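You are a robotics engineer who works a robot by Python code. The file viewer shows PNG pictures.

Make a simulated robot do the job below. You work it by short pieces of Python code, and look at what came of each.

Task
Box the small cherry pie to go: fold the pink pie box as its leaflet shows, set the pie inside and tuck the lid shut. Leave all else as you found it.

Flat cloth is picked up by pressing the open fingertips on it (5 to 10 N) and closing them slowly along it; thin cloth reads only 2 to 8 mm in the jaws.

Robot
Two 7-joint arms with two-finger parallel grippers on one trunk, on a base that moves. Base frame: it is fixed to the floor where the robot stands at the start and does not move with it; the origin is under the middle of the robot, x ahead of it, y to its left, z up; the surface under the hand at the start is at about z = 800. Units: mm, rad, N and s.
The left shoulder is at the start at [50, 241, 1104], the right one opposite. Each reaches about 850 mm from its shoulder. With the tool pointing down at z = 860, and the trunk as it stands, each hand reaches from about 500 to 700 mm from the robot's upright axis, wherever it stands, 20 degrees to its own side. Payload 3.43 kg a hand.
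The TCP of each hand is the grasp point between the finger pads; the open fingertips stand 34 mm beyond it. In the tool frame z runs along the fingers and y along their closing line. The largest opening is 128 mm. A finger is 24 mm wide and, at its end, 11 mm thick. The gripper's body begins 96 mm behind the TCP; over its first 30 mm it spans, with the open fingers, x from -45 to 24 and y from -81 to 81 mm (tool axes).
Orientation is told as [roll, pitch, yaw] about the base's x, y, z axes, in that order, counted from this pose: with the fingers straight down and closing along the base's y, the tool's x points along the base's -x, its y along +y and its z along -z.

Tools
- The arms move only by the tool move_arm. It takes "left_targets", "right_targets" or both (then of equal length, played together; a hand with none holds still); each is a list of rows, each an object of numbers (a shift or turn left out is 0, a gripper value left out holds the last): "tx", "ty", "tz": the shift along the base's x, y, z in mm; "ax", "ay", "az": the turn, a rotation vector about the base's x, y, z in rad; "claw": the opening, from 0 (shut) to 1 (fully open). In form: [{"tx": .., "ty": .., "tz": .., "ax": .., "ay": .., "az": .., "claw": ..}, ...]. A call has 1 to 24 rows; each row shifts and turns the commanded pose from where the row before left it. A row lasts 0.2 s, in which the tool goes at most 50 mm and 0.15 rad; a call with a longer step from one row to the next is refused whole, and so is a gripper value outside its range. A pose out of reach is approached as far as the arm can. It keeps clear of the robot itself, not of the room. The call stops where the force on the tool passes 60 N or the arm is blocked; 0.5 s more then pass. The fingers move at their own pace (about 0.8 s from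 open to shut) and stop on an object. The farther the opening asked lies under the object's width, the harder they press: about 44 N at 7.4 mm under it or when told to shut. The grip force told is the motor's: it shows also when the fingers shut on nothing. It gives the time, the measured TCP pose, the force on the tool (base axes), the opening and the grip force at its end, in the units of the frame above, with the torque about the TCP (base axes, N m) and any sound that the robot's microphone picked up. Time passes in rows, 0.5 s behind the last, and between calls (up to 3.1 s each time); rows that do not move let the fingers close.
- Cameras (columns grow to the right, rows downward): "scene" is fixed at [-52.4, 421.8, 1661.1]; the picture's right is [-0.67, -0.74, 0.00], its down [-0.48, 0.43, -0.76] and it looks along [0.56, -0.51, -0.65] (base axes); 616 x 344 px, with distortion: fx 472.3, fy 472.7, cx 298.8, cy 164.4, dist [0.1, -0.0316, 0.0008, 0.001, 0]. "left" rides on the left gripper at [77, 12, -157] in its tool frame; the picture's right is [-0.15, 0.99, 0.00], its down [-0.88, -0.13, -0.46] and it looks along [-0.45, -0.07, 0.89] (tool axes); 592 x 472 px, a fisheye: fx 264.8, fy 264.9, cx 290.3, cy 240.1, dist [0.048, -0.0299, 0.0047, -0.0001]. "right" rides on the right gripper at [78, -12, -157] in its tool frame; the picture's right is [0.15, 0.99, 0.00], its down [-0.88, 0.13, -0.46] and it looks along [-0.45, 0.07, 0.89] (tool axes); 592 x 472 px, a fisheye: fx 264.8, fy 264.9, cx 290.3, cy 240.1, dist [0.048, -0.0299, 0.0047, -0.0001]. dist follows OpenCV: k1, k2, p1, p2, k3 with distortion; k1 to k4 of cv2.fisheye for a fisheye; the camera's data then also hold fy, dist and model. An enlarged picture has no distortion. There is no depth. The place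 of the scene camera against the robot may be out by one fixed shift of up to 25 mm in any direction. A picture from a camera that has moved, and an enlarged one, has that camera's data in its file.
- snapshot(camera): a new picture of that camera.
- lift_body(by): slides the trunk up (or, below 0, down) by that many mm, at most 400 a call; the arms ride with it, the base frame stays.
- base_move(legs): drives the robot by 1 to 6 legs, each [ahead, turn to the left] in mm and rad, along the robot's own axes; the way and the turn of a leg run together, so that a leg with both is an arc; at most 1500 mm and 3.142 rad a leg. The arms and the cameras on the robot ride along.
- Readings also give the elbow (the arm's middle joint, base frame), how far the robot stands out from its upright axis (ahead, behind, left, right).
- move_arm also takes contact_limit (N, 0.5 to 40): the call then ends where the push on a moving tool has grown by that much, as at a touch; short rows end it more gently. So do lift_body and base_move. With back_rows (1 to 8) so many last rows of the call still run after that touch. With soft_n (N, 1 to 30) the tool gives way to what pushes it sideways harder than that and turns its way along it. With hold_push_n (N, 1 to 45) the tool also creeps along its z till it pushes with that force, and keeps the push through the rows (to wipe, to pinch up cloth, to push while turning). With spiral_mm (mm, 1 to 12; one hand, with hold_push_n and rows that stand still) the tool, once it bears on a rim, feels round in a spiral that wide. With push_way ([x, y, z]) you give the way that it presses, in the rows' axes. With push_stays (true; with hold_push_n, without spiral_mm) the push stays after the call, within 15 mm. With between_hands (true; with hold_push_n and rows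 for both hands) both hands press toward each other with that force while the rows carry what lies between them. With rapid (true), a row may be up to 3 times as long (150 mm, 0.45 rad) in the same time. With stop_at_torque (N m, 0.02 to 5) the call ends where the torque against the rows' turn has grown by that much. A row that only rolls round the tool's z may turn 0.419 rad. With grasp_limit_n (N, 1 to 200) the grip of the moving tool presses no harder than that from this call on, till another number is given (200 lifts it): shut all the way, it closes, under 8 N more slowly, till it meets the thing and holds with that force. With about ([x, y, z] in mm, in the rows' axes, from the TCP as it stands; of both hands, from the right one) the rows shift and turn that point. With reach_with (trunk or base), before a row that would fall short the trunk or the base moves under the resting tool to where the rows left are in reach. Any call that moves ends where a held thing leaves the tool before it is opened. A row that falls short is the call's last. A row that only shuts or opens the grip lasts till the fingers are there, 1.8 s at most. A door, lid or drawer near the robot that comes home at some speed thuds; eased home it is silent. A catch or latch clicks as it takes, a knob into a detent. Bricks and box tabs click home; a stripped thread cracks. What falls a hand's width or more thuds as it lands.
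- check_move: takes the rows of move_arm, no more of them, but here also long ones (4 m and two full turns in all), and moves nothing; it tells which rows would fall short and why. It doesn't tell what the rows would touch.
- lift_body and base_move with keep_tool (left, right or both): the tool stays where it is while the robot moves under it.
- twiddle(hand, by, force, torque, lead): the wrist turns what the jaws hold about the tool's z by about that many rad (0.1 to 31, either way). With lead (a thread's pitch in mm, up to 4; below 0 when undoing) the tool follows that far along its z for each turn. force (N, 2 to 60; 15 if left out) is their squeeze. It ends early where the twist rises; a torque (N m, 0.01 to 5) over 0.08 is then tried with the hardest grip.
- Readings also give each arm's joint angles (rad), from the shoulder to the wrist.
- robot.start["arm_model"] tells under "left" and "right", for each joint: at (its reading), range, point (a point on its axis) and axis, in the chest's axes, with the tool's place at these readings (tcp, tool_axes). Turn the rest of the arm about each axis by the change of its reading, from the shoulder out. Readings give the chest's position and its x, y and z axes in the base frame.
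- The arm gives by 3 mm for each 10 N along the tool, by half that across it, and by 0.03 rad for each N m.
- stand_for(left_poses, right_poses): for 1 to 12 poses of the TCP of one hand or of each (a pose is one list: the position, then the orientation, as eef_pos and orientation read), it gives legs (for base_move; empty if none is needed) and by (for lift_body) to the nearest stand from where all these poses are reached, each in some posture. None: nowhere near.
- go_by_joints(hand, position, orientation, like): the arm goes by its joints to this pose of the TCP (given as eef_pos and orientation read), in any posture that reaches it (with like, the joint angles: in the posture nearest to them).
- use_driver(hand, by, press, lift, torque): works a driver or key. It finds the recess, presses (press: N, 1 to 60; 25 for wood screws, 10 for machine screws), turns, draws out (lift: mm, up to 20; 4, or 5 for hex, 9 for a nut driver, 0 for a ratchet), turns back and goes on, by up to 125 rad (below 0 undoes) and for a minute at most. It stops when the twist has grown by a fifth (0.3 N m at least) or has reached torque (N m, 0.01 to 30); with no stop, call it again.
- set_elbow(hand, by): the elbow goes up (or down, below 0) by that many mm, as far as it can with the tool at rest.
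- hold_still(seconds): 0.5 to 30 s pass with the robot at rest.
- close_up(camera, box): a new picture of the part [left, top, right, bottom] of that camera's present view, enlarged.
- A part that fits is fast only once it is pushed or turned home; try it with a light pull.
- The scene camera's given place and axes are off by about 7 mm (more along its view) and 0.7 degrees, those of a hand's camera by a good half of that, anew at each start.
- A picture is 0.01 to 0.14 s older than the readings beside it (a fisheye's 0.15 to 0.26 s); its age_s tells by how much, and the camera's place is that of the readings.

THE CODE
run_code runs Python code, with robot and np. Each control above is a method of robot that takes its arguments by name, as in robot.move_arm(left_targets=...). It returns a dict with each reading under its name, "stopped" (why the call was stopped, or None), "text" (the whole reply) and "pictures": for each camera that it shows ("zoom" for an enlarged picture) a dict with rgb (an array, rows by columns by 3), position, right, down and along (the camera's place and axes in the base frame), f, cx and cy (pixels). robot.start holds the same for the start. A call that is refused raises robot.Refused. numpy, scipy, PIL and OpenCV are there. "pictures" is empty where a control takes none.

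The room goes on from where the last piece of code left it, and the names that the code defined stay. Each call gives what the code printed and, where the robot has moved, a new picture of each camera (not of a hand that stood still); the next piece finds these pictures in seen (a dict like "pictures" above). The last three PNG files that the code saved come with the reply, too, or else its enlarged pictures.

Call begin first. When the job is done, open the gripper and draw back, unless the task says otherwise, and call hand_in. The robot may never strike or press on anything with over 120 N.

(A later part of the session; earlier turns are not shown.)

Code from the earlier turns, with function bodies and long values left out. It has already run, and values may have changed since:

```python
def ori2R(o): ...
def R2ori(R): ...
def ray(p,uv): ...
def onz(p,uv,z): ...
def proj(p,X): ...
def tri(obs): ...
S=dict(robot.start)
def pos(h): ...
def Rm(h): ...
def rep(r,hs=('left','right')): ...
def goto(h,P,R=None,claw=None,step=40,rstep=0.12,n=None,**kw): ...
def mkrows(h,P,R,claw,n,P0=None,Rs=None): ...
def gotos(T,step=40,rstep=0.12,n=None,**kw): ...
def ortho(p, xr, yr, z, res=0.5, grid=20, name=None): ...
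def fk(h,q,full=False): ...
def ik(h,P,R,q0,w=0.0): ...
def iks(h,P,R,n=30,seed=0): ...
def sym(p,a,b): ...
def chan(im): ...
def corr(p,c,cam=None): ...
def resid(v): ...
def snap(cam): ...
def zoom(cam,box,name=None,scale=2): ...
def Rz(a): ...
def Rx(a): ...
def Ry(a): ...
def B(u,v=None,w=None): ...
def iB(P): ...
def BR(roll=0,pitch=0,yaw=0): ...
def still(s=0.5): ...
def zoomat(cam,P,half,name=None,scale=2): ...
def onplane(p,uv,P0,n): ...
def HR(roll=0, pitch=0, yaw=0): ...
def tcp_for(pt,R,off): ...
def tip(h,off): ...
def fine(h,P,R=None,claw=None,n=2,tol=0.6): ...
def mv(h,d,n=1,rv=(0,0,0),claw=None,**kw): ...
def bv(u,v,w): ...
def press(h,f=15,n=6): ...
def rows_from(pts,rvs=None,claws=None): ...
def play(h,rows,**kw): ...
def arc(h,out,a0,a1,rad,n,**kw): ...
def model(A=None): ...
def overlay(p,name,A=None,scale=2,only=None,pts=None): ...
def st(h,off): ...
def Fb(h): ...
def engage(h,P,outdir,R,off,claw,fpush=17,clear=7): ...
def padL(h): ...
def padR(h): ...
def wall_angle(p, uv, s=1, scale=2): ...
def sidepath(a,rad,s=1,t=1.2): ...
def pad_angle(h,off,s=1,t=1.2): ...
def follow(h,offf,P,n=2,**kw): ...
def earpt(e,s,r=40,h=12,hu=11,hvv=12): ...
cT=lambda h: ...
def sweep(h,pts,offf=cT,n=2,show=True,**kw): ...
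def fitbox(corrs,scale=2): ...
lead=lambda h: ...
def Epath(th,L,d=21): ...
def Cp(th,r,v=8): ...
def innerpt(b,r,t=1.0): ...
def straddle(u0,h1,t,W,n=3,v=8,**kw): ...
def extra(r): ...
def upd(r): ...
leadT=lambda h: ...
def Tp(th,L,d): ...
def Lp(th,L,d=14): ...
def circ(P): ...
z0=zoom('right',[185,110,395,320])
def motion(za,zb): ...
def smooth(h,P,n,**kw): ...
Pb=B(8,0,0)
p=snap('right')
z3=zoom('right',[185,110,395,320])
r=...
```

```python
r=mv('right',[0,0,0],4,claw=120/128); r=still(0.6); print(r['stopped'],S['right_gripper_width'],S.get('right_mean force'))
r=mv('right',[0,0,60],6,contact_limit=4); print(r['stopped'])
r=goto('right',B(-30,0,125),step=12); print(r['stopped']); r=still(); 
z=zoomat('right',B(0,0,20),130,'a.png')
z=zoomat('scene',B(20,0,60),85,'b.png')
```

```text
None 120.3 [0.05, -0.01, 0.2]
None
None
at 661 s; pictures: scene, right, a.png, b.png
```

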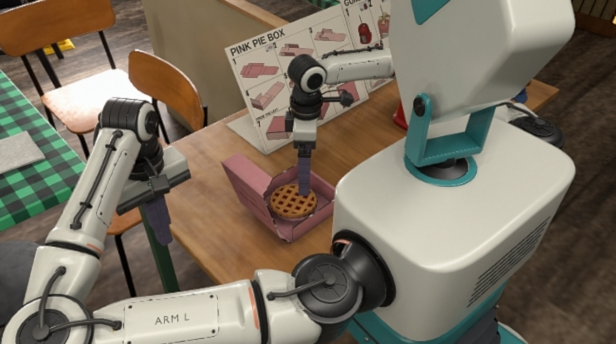

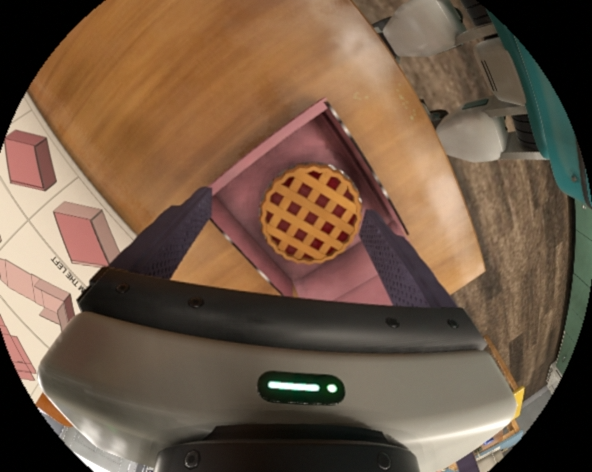

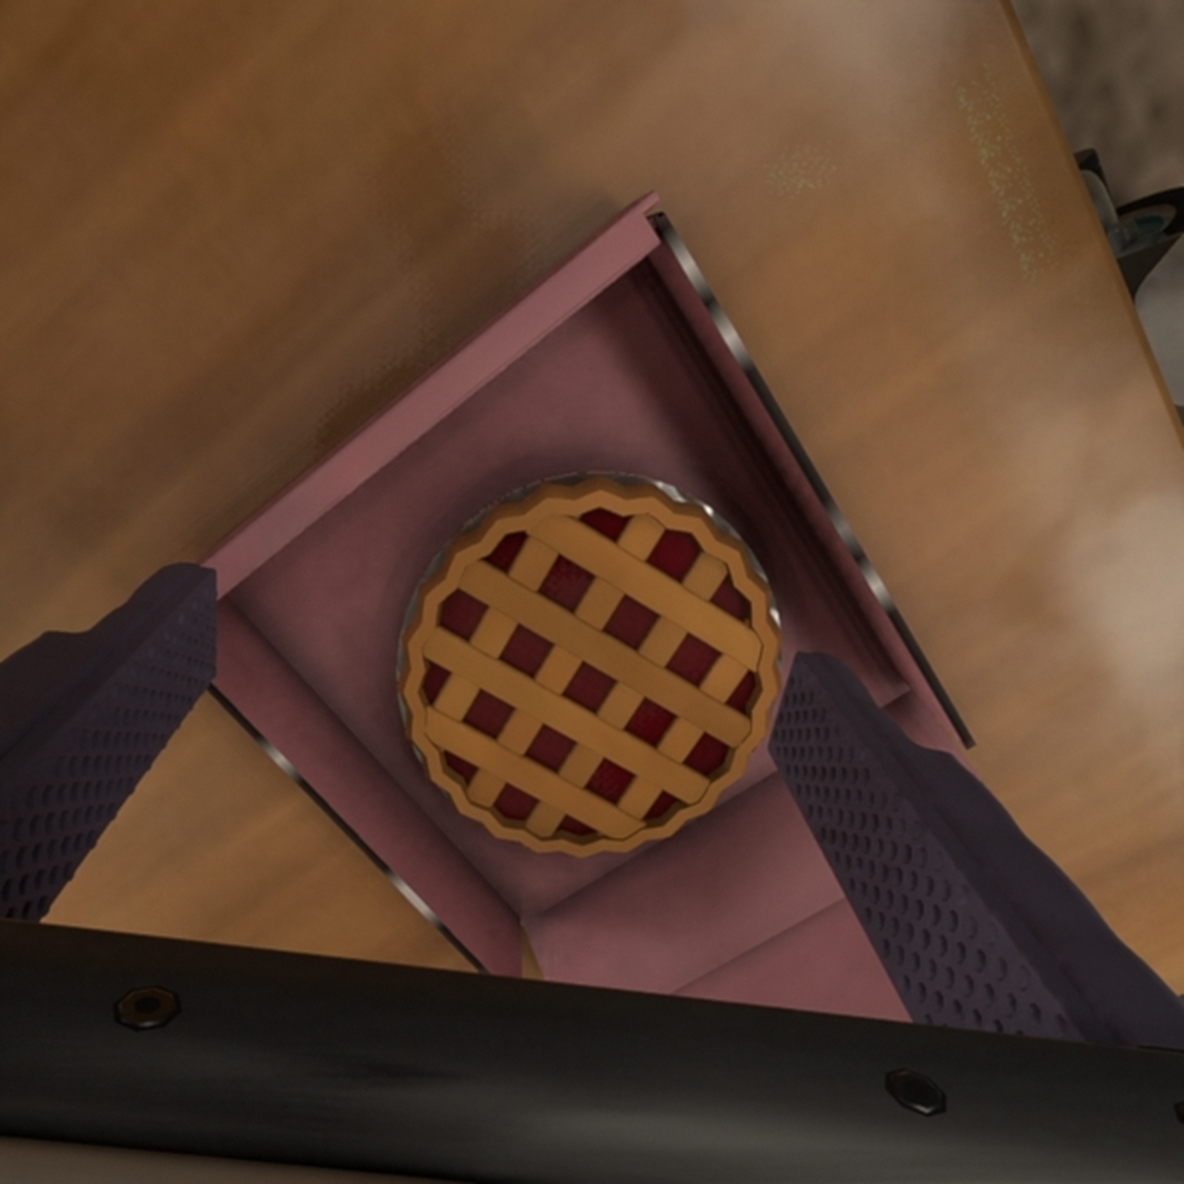

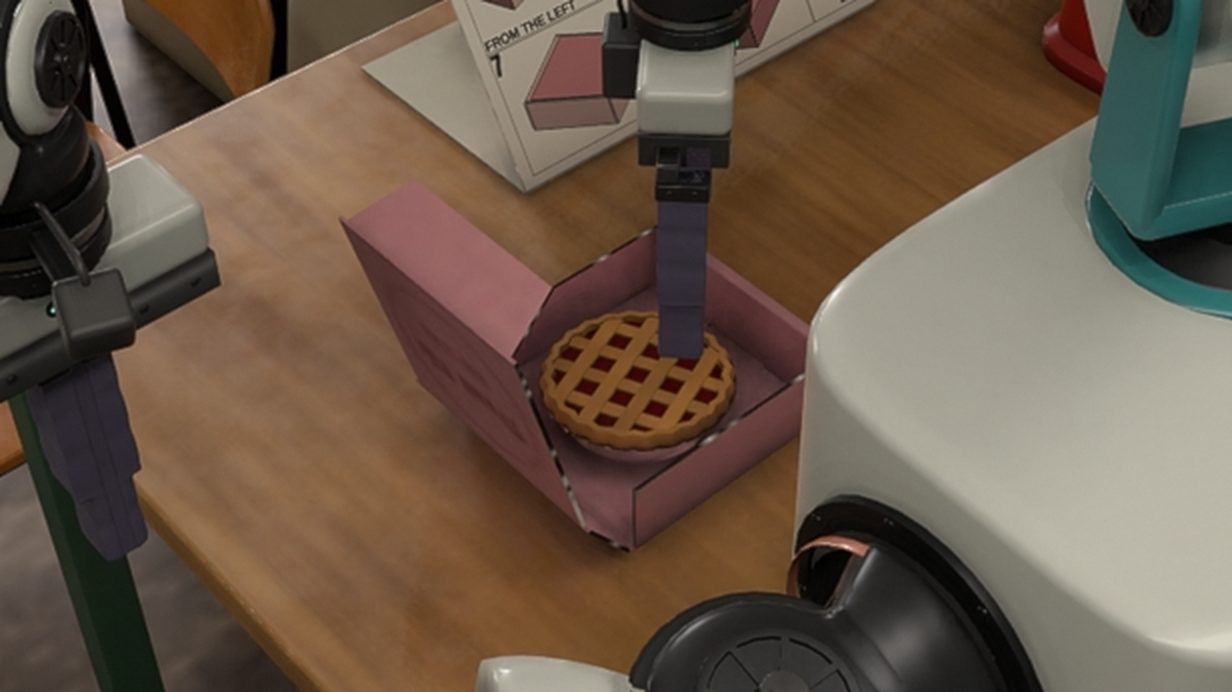

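```python
Rh=HR(0,-0.5,0); Rt=HR(0,0.3,-np.pi/2)
cR=np.array([-12,0,34.]); cL=np.array([0,-11,34.])
r=goto('right',B(-120,0,135),step=25); print(r['stopped'])
r=goto('right',tcp_for(B(-110,0,70),Rh,cR),Rh,claw=0.5,step=25,rstep=0.1); print(r['stopped'])
r=goto('right',tcp_for(B(-92,0,34),Rh,cR),Rh,step=12,contact_limit=4); still(); st('right',cR)
print(iB(pos('left')))
r=goto('left',tcp_for(B(200,0,172),Rt,cL),Rt,step=25); still(); st('left',cL)
p=snap('right'); overlay(p,'a.png')
p=snap('left'); overlay(p,'b.png')
z=zoomat('scene',B(20,0,90),95); overlay(z,'c.png')
```

```text
None
None
r [-91.2   1.1  33.4] F [-0.6  0.   0.2] T [0.02, 0.0, 0.03] w 66.1 g 0.1 |  
[335.835  14.8   198.6  ]
l [200.9   1.4 172.8] F [-0.7  0.2 -0.6] T [0.0, -0.05, -0.05] w 0.3 g 33.6 |
at 670 s; pictures: scene, right, left, a.png, b.png, c.png
```

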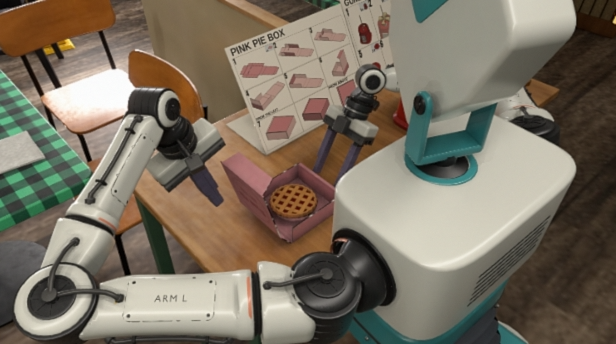

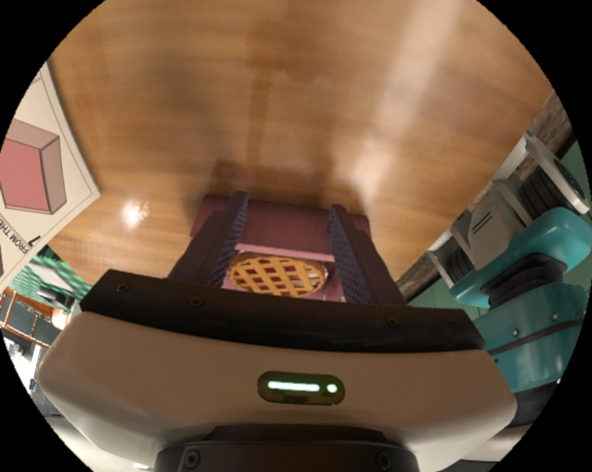

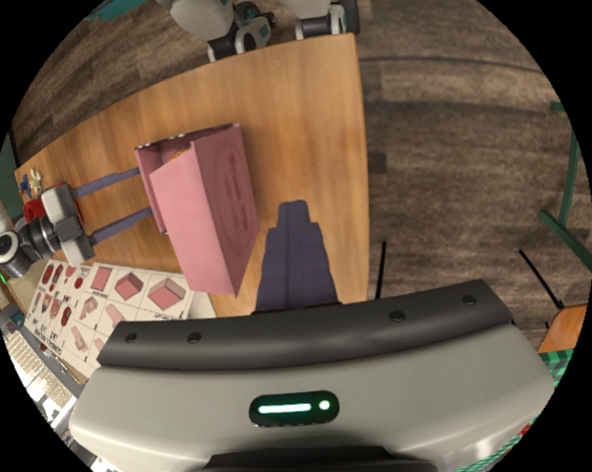

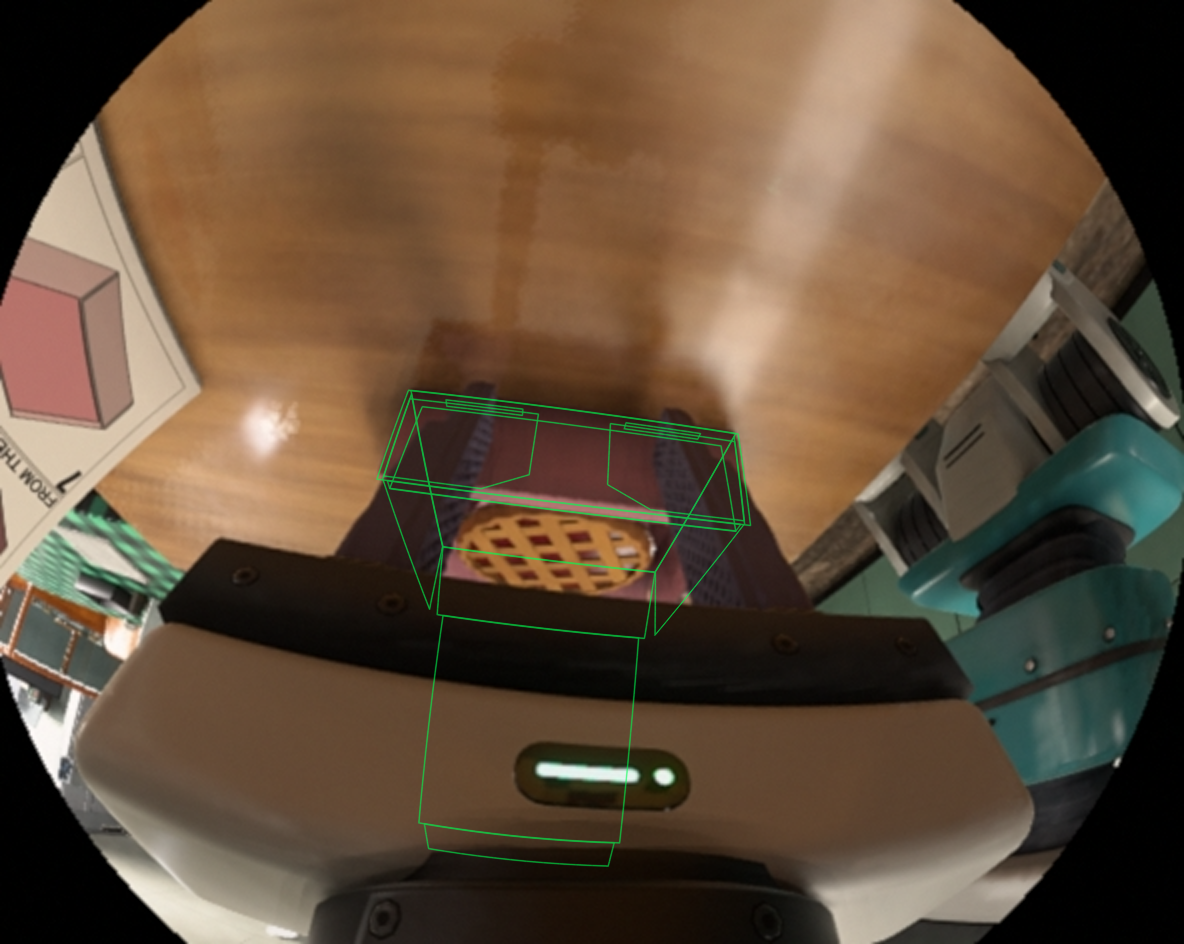

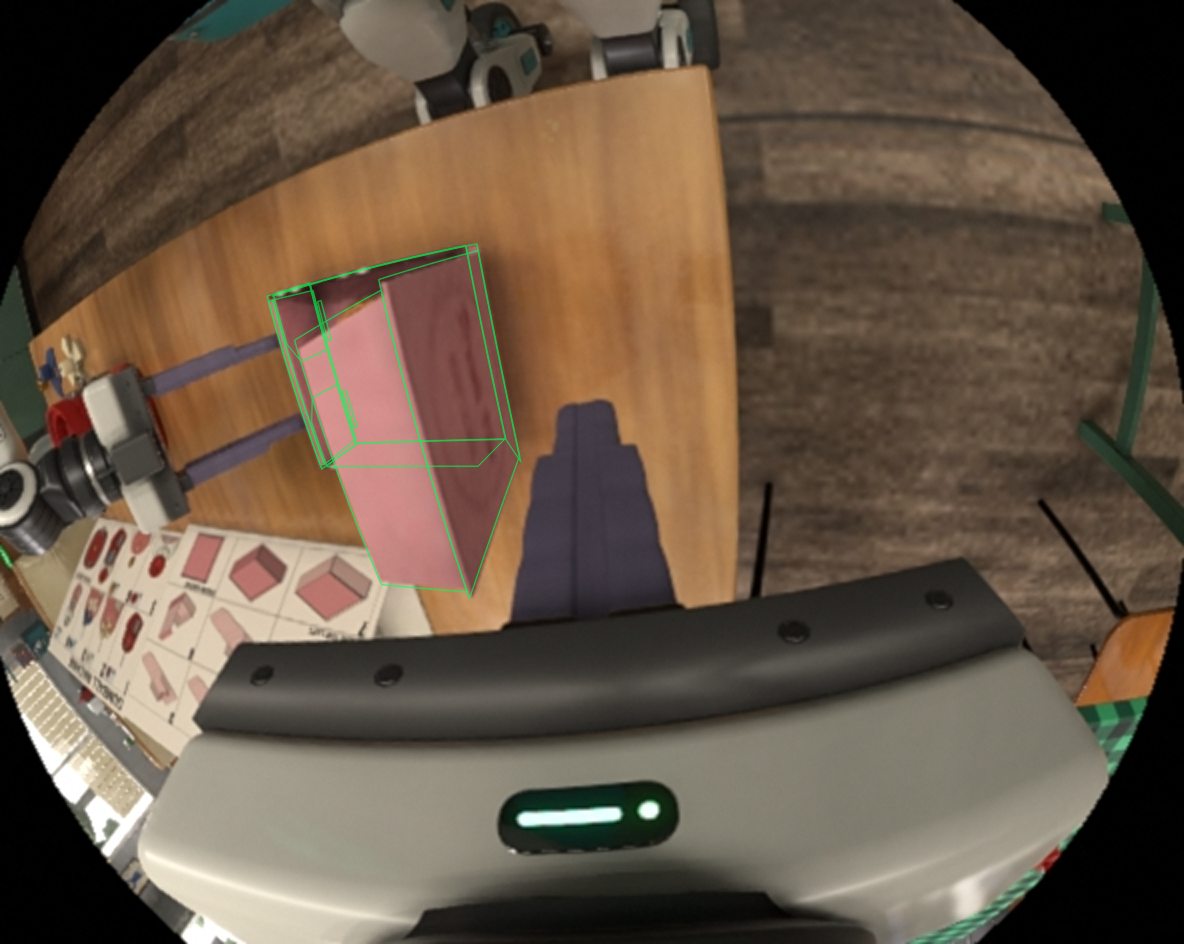

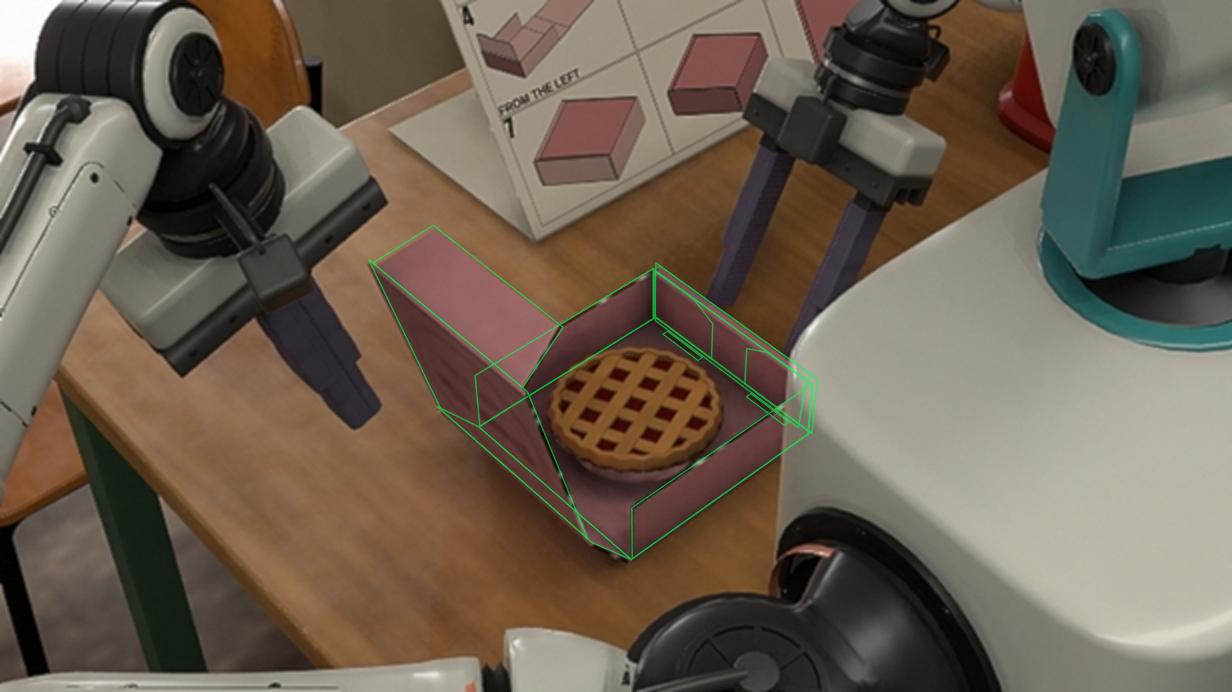

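```python
Rh=HR(0,-0.7,0)
r=goto('right',tcp_for(B(-92,0,36),Rh,cR),Rh,step=12,rstep=0.06); print(r['stopped'])
r=goto('right',tcp_for(B(-84.5,0,36),Rh,cR),Rh,step=3,contact_limit=3); still(); st('right',cR)
def LP(th,b,L=135):
    th,b=np.radians(th),np.radians(b)
    return B(80+50.8*np.cos(b)+L*np.cos(th)+np.sin(th),0,1+50.8*np.sin(b)+L*np.sin(th)-np.cos(th))
pts=[B(165,0,170),LP(76,53),LP(87,61),LP(98,69),LP(109,77),LP(120,85)]
r=sweep('left',pts,offf=lambda h:cL,n=4,contact_limit=8); still(); st('left',cL); st('right',cR)
A={'b':85,'lid':35}
p=snap('left'); overlay(p,'b.png',A)
z=zoomat('scene',B(20,0,90),95); overlay(z,'c.png',A)
```

```text
None
r [-82.6  -0.1  36.2] F [-1.4 -0.1  0.3] T [-0.02, -0.01, -0.05] w 64.0 g 0.2 |  
l [ 18.6  -0.1 169.4] F [0.6 0.3 0. ] T [0.01, 0.0, 0.0] w 0.3 g 34.3 |  
l [ 18.5  -0.1 169.5] F [-0.2  0.2  0.2] T [0.0, 0.01, -0.03] w 0.3 g 34.5 |  
r [-82.6  -0.   35.7] F [-0.  -0.6 -0.4] T [0.0, -0.04, 0.0] w 64.0 g 0.1 |
at 682 s; pictures: scene, right, left, b.png, c.png
```

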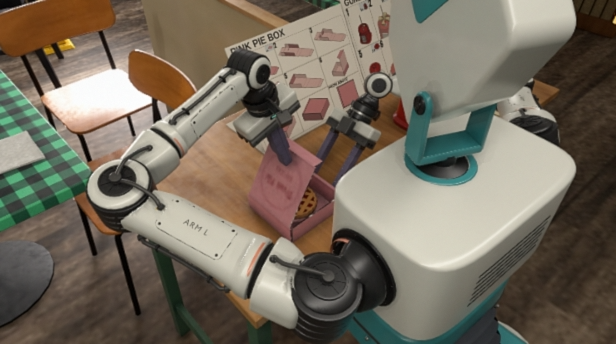

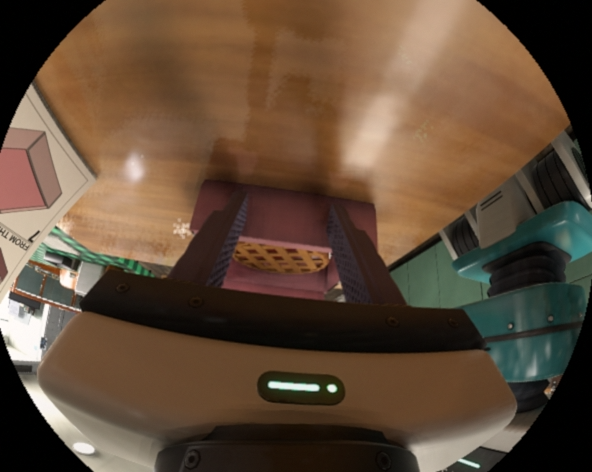

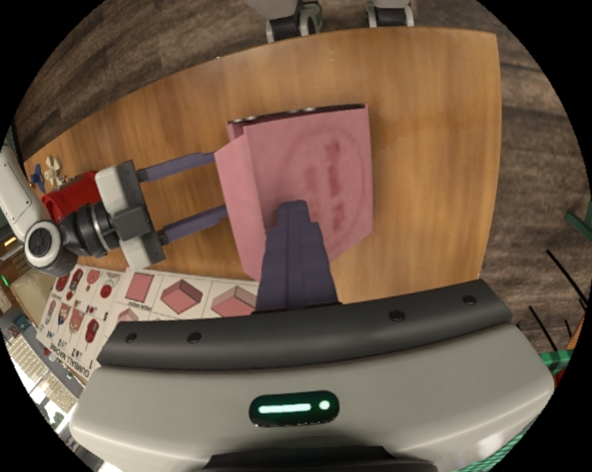

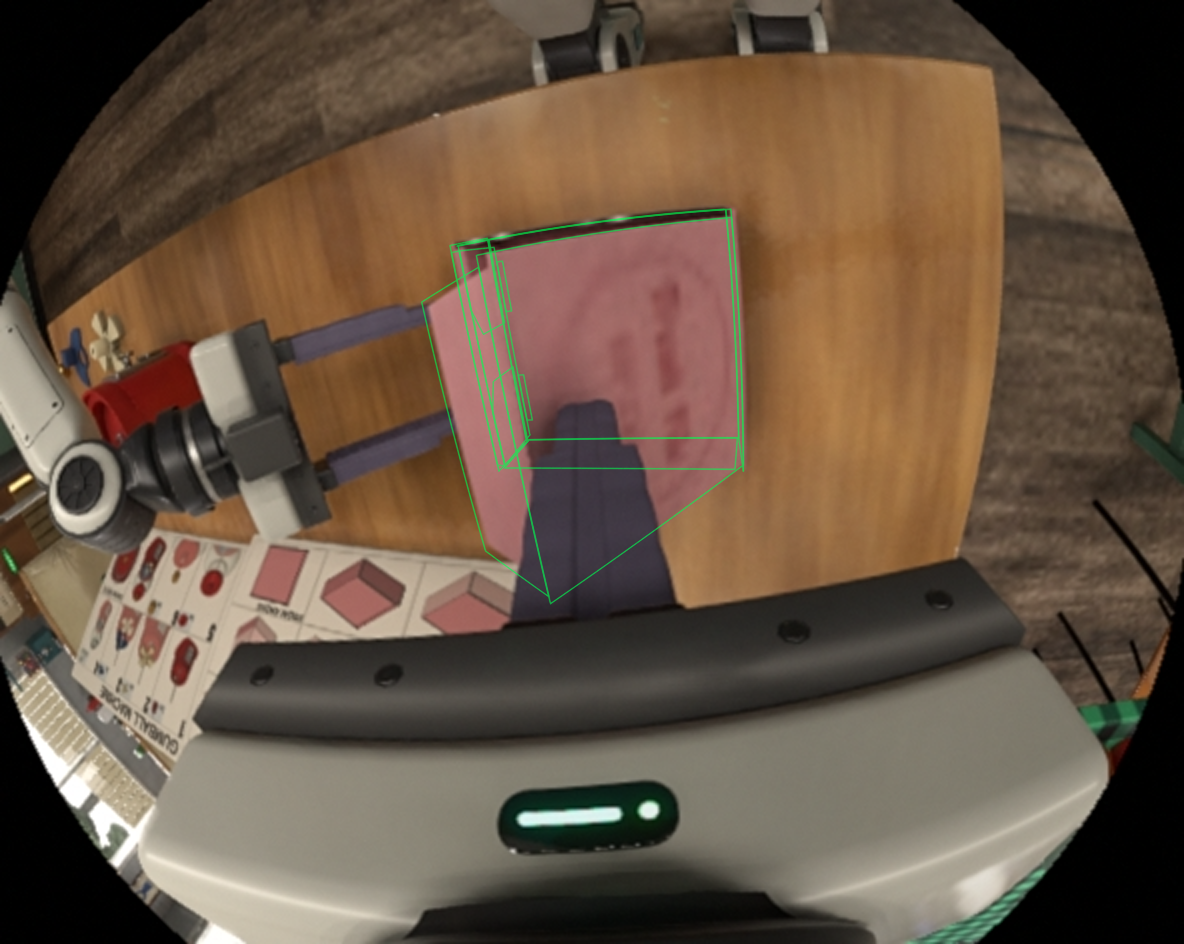

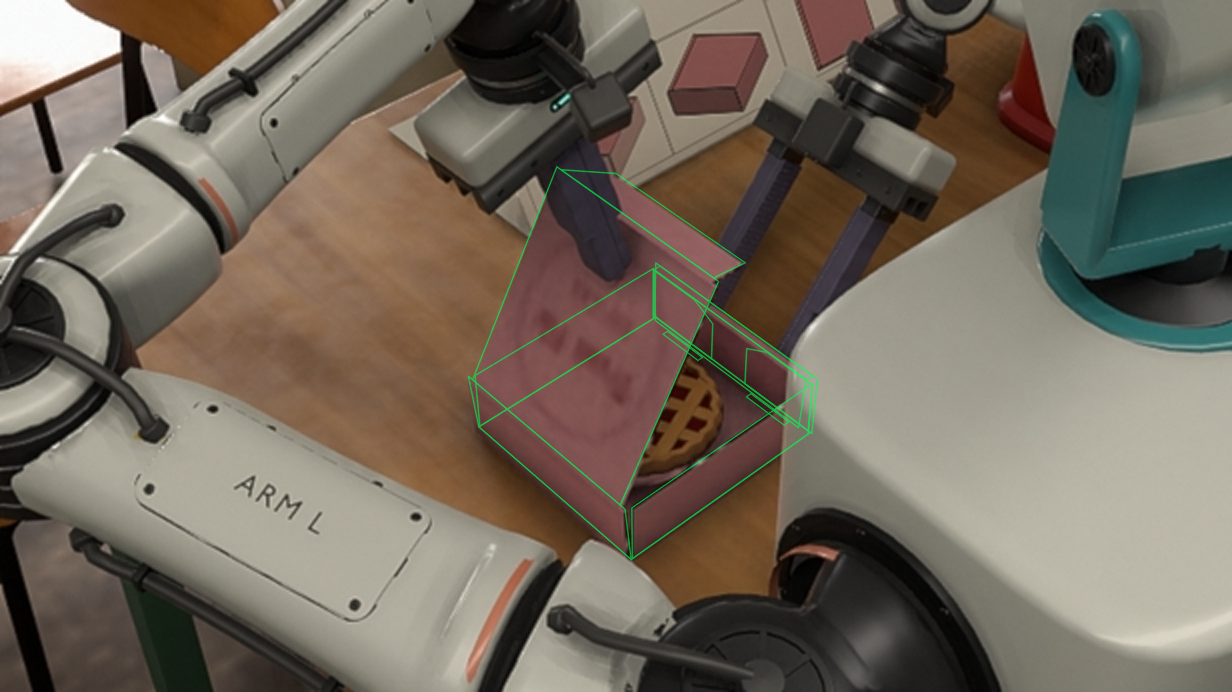

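```python
pts=[LP(128,84),LP(136,82),LP(143,78),LP(149,74),LP(153,70)]
r=sweep('left',pts,offf=lambda h:cL,n=4,contact_limit=8); still(); st('left',cL); st('right',cR)
A={'b':70,'lid':83}
print(model(A)['tuck'])
p=snap('left'); overlay(p,'a.png',A,only=['lid','tuck','back','spine'])
z=zoomat('right',B(-80,0,60),120); overlay(z,'b.png',A,only=['lid','tuck','back','spine'])
z=zoomat('scene',B(20,0,70),70); overlay(z,'c.png',A,only=['lid','tuck','back','spine','sideL'])
```

```text
l [-22.9   0.6 110.2] F [ 0.5 -0.1  0.6] T [-0.01, 0.04, 0.0] w 0.3 g 33.9 |  
l [-22.9   0.6 109.9] F [-0.6  0.3  0.5] T [-0.04, -0.01, -0.01] w 0.3 g 34.1 |  
r [-82.6  -0.   35.7] F [-0.1  0.2  1.1] T [0.02, 0.02, 0.01] w 64.0 g 0.0 |  
[[-40.786  68.    119.878]
 [-62.299  58.     86.75 ]
 [-62.299 -58.     86.75 ]
 [-40.786 -68.    119.878]]
at 687 s; pictures: scene, left, a.png, b.png, c.png
```

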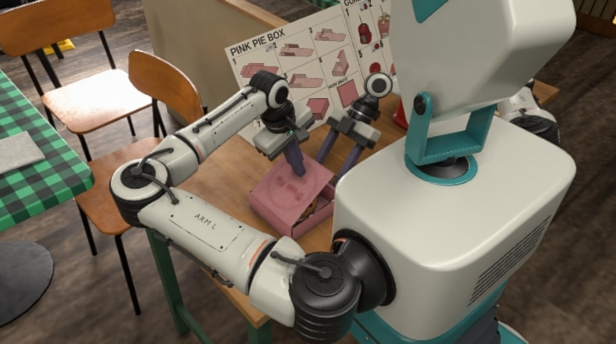

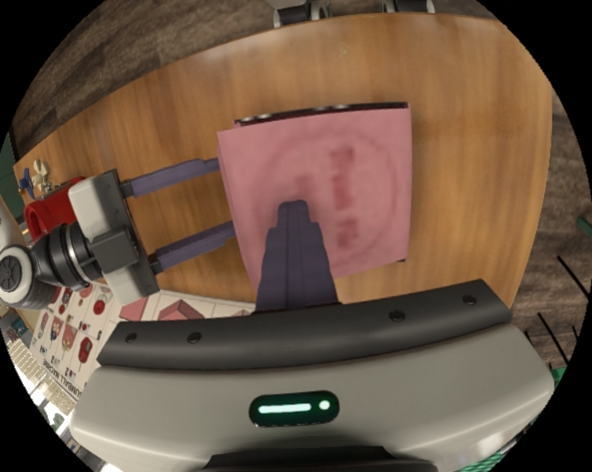

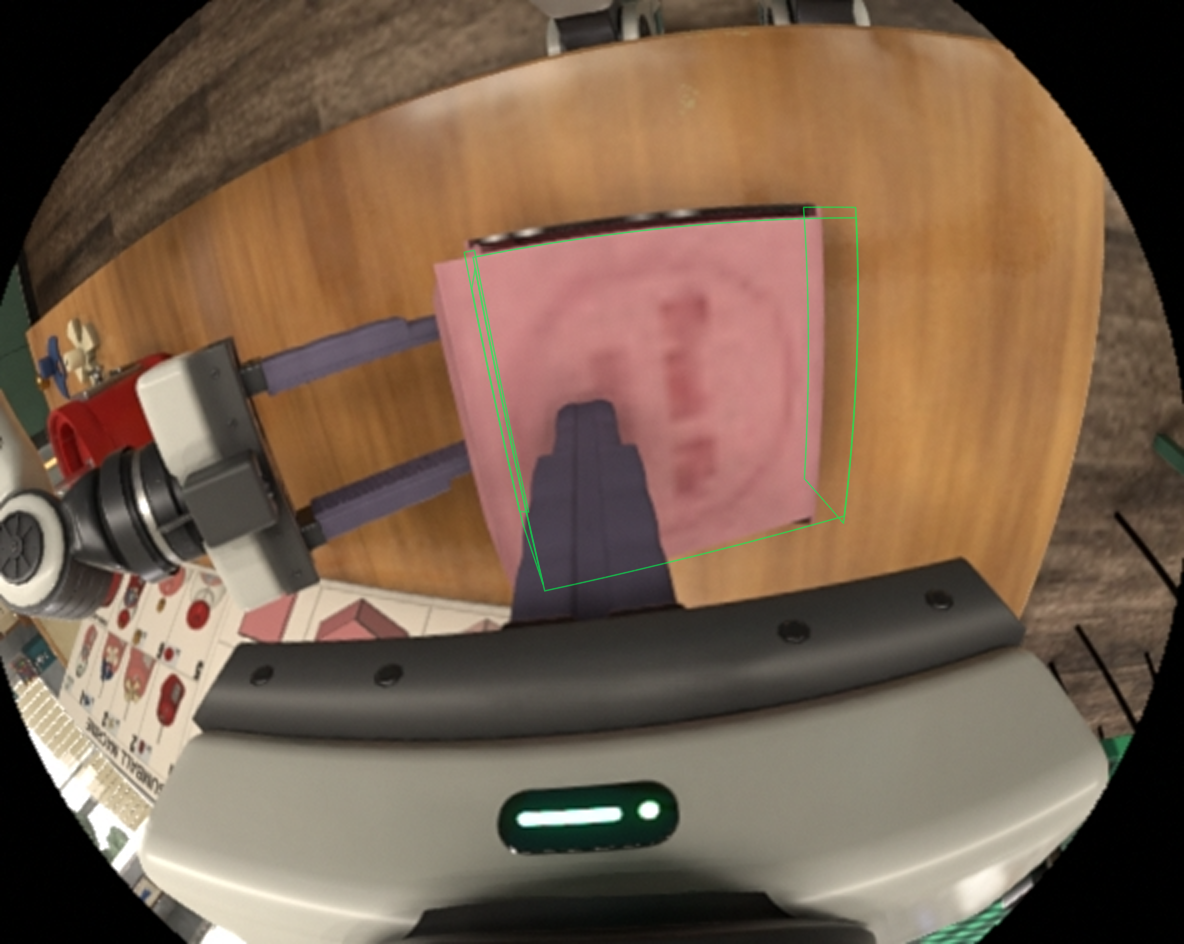

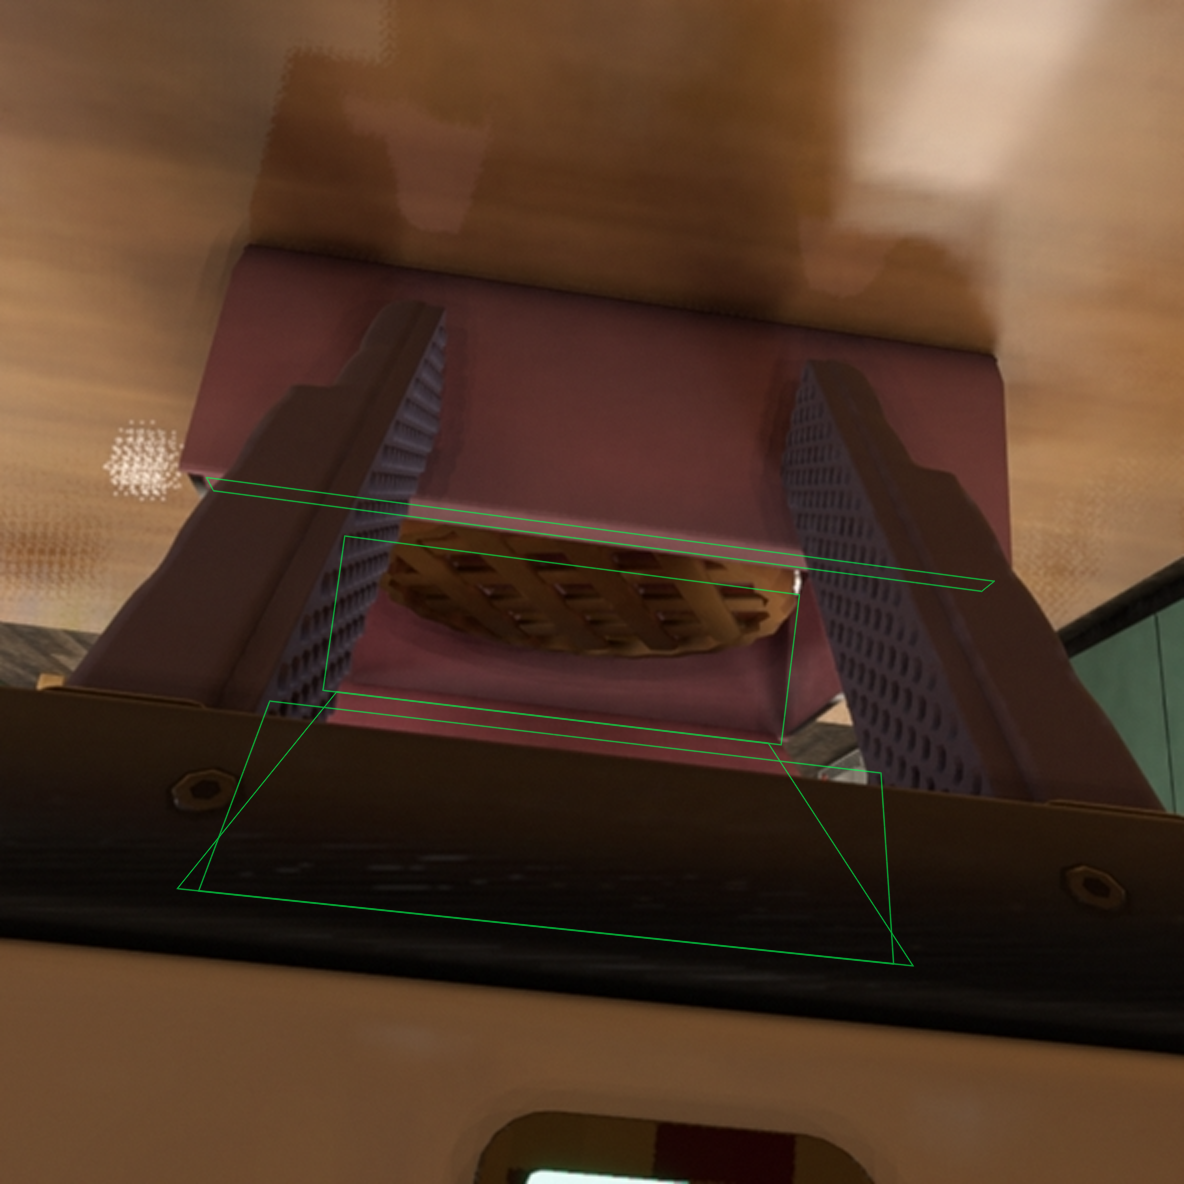

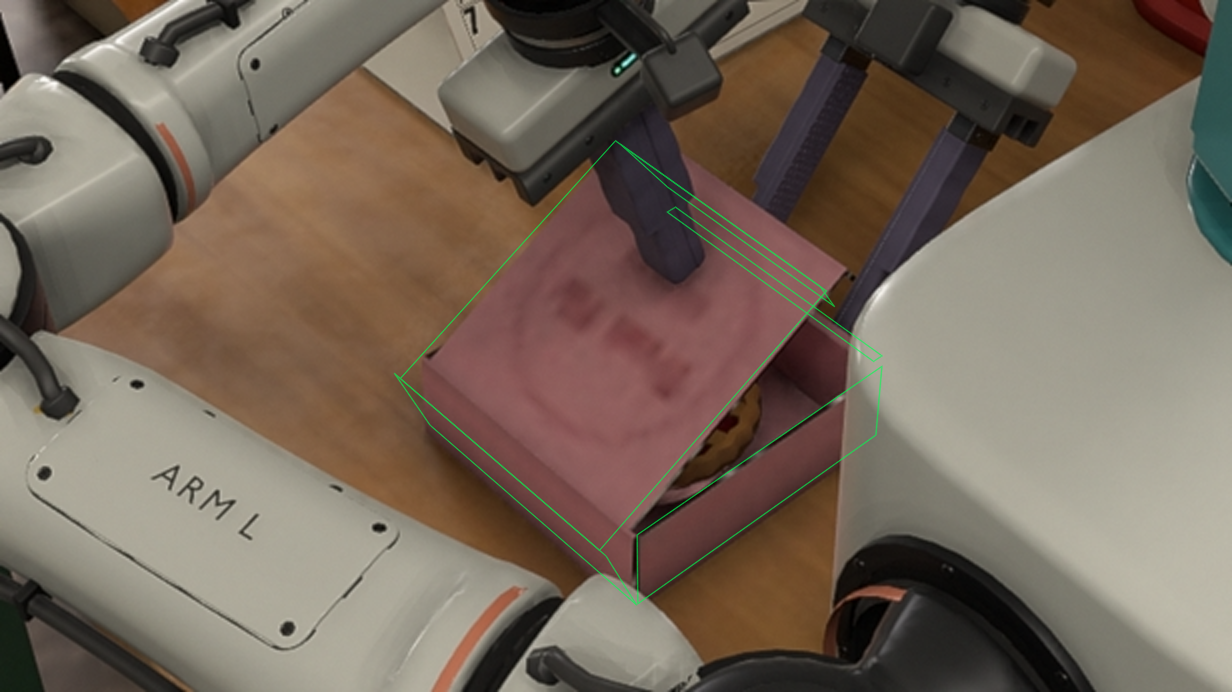

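```python
pts=[LP(154,88,122),LP(158,88,124),LP(162,88,125)]
r=sweep('left',pts,offf=lambda h:cL,n=4,contact_limit=6); still(); st('left',cL)
r=goto('right',tcp_for(B(-96,0,40),Rh,cR),Rh,step=6)
r=goto('right',tcp_for(B(-96,0,73),Rh,cR),Rh,step=8); still(); st('right',cR)
A={'b':88,'lid':74}
print(model(A)['tuck'])
p=snap('left'); overlay(p,'a.png',A,only=['lid','tuck','back','spine'])
z=zoomat('right',B(-80,0,60),120); overlay(z,'b.png',A,only=['lid','tuck','back','spine'])
z=zoomat('scene',B(20,0,70),70); overlay(z,'c.png',A,only=['lid','tuck','back','spine','sideL'])
```

```text
l [-36.   -0.5  91.7] F [ 0.9 -0.   0.2] T [-0.03, -0.01, -0.01] w 0.3 g 34.3 |  
l [-36.   -0.5  91.7] F [ 1.3 -0.2  1.1] T [0.02, -0.01, 0.0] w 0.3 g 33.9 |  
r [-95.1  -0.3  72.5] F [ 0.5 -0.3  0.6] T [-0.01, 0.02, 0.03] w 64.0 g 0.1 |  
[[-65.665  68.    100.512]
 [-81.731  58.     64.427]
 [-81.731 -58.     64.427]
 [-65.665 -68.    100.512]]
at 693 s; pictures: scene, right, left, a.png, b.png, c.png
```

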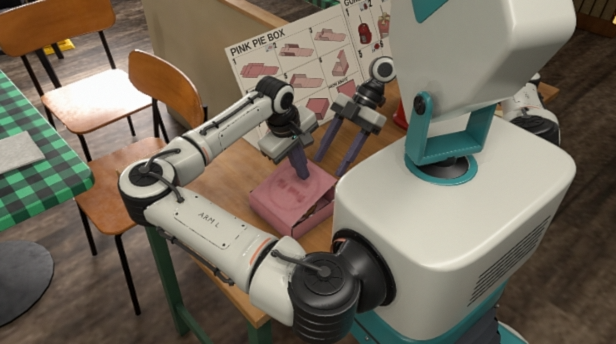

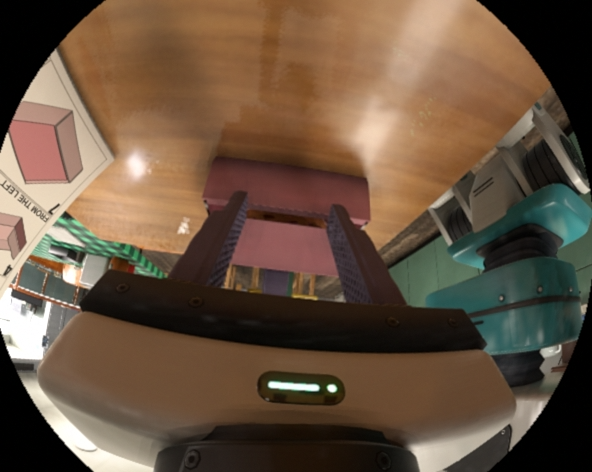

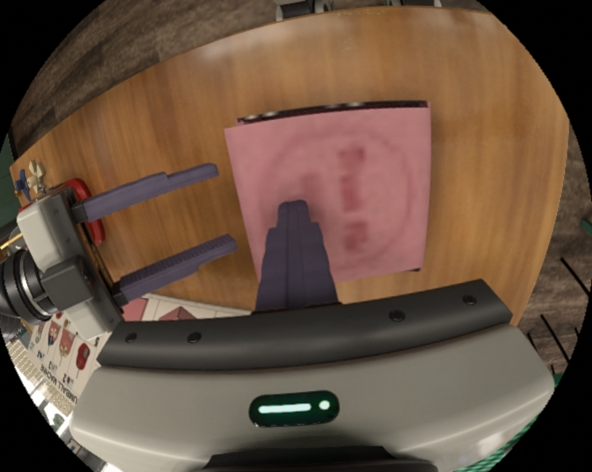

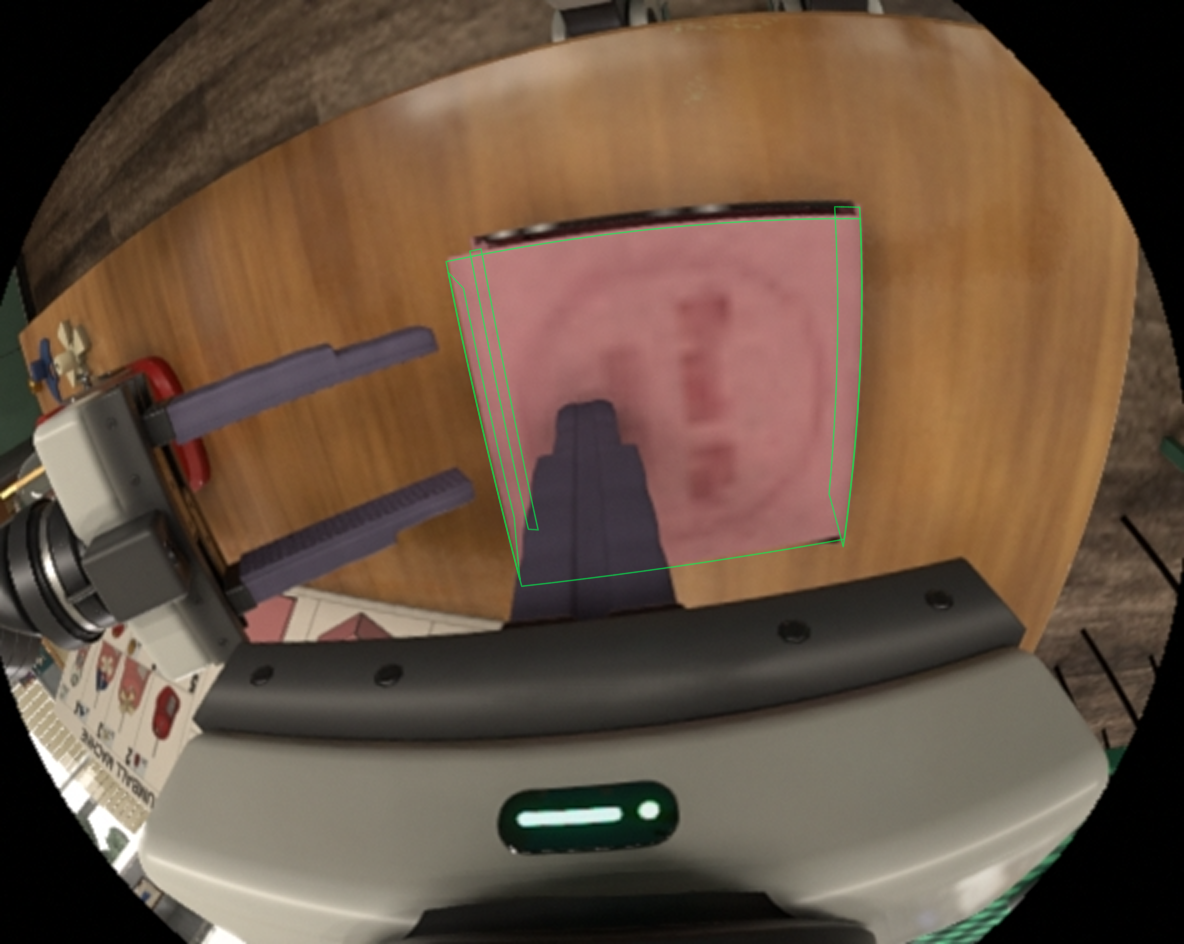

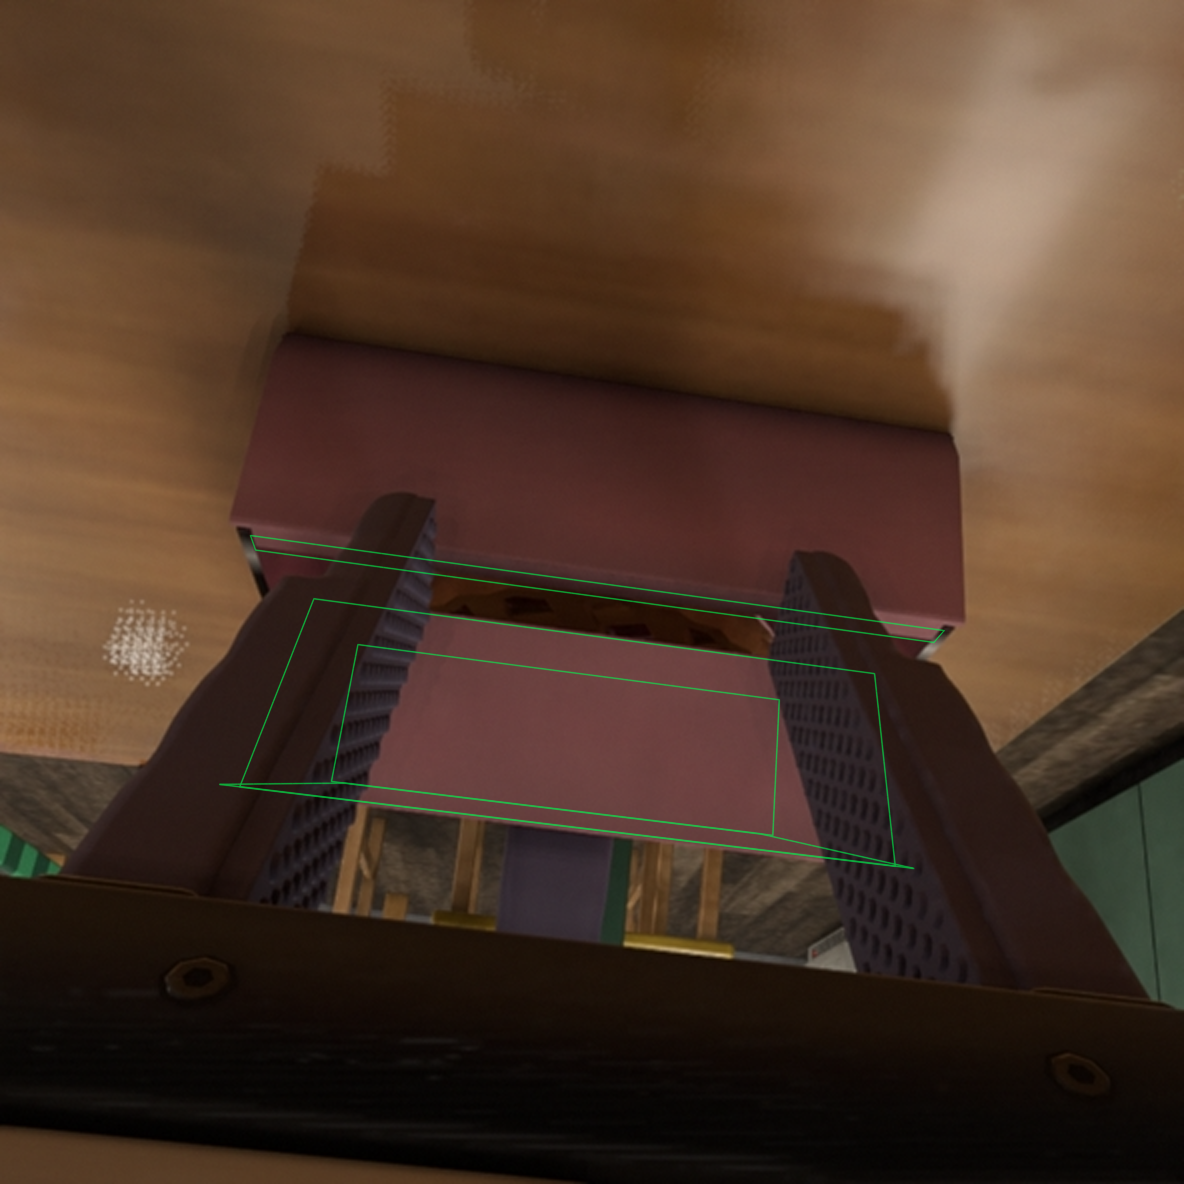

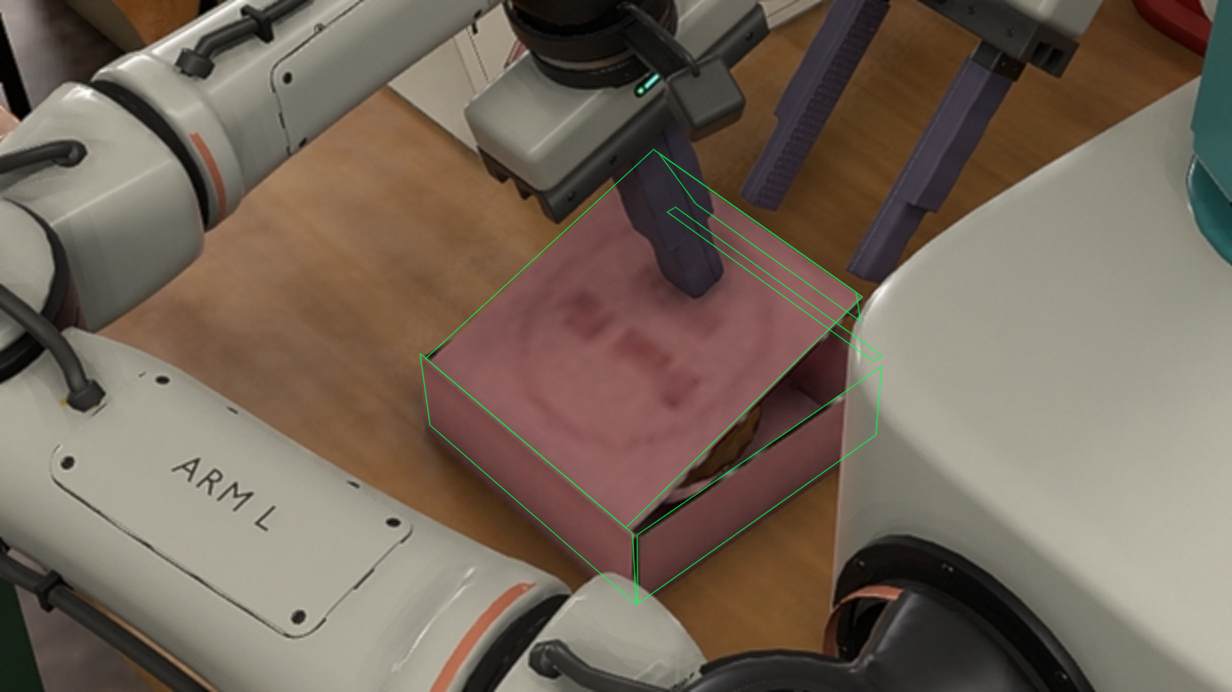

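```python
r=goto('right',tcp_for(B(-66,0,72),Rh,cR),Rh,step=3,contact_limit=6); still(1); st('right',cR); st('left',cL); print(S.get('right_mean force'),S.get('left_mean force'))
A={'b':80,'lid':82,'tk':92}
print(model(A)['tuck'])
p=snap('left'); overlay(p,'a.png',A,only=['lid','tuck','back','spine'])
z=zoomat('right',B(-80,0,60),120); overlay(z,'b.png',A,only=['lid','tuck','back','spine','front'])
z=zoomat('scene',B(20,0,70),70); overlay(z,'c.png',A,only=['lid','tuck','back','spine','sideL'])
```

```text
r [-65.9   1.7  73.7] F [-0.9 -0.5  0.2] T [-0.01, -0.01, 0.0] w 64.0 g 0.1 |  
l [-35.9  -0.5  91.7] F [ 0.5 -1.1  0.5] T [-0.01, -0.02, -0.01] w 0.3 g 34.6 |  
[-0.03, -1.34, 0.25] [0.07, 0.74, 0.64]
[[-58.617  68.     99.771]
 [-69.505  58.     61.802]
 [-69.505 -58.     61.802]
 [-58.617 -68.     99.771]]
at 696 s; pictures: scene, right, a.png, b.png, c.png
```

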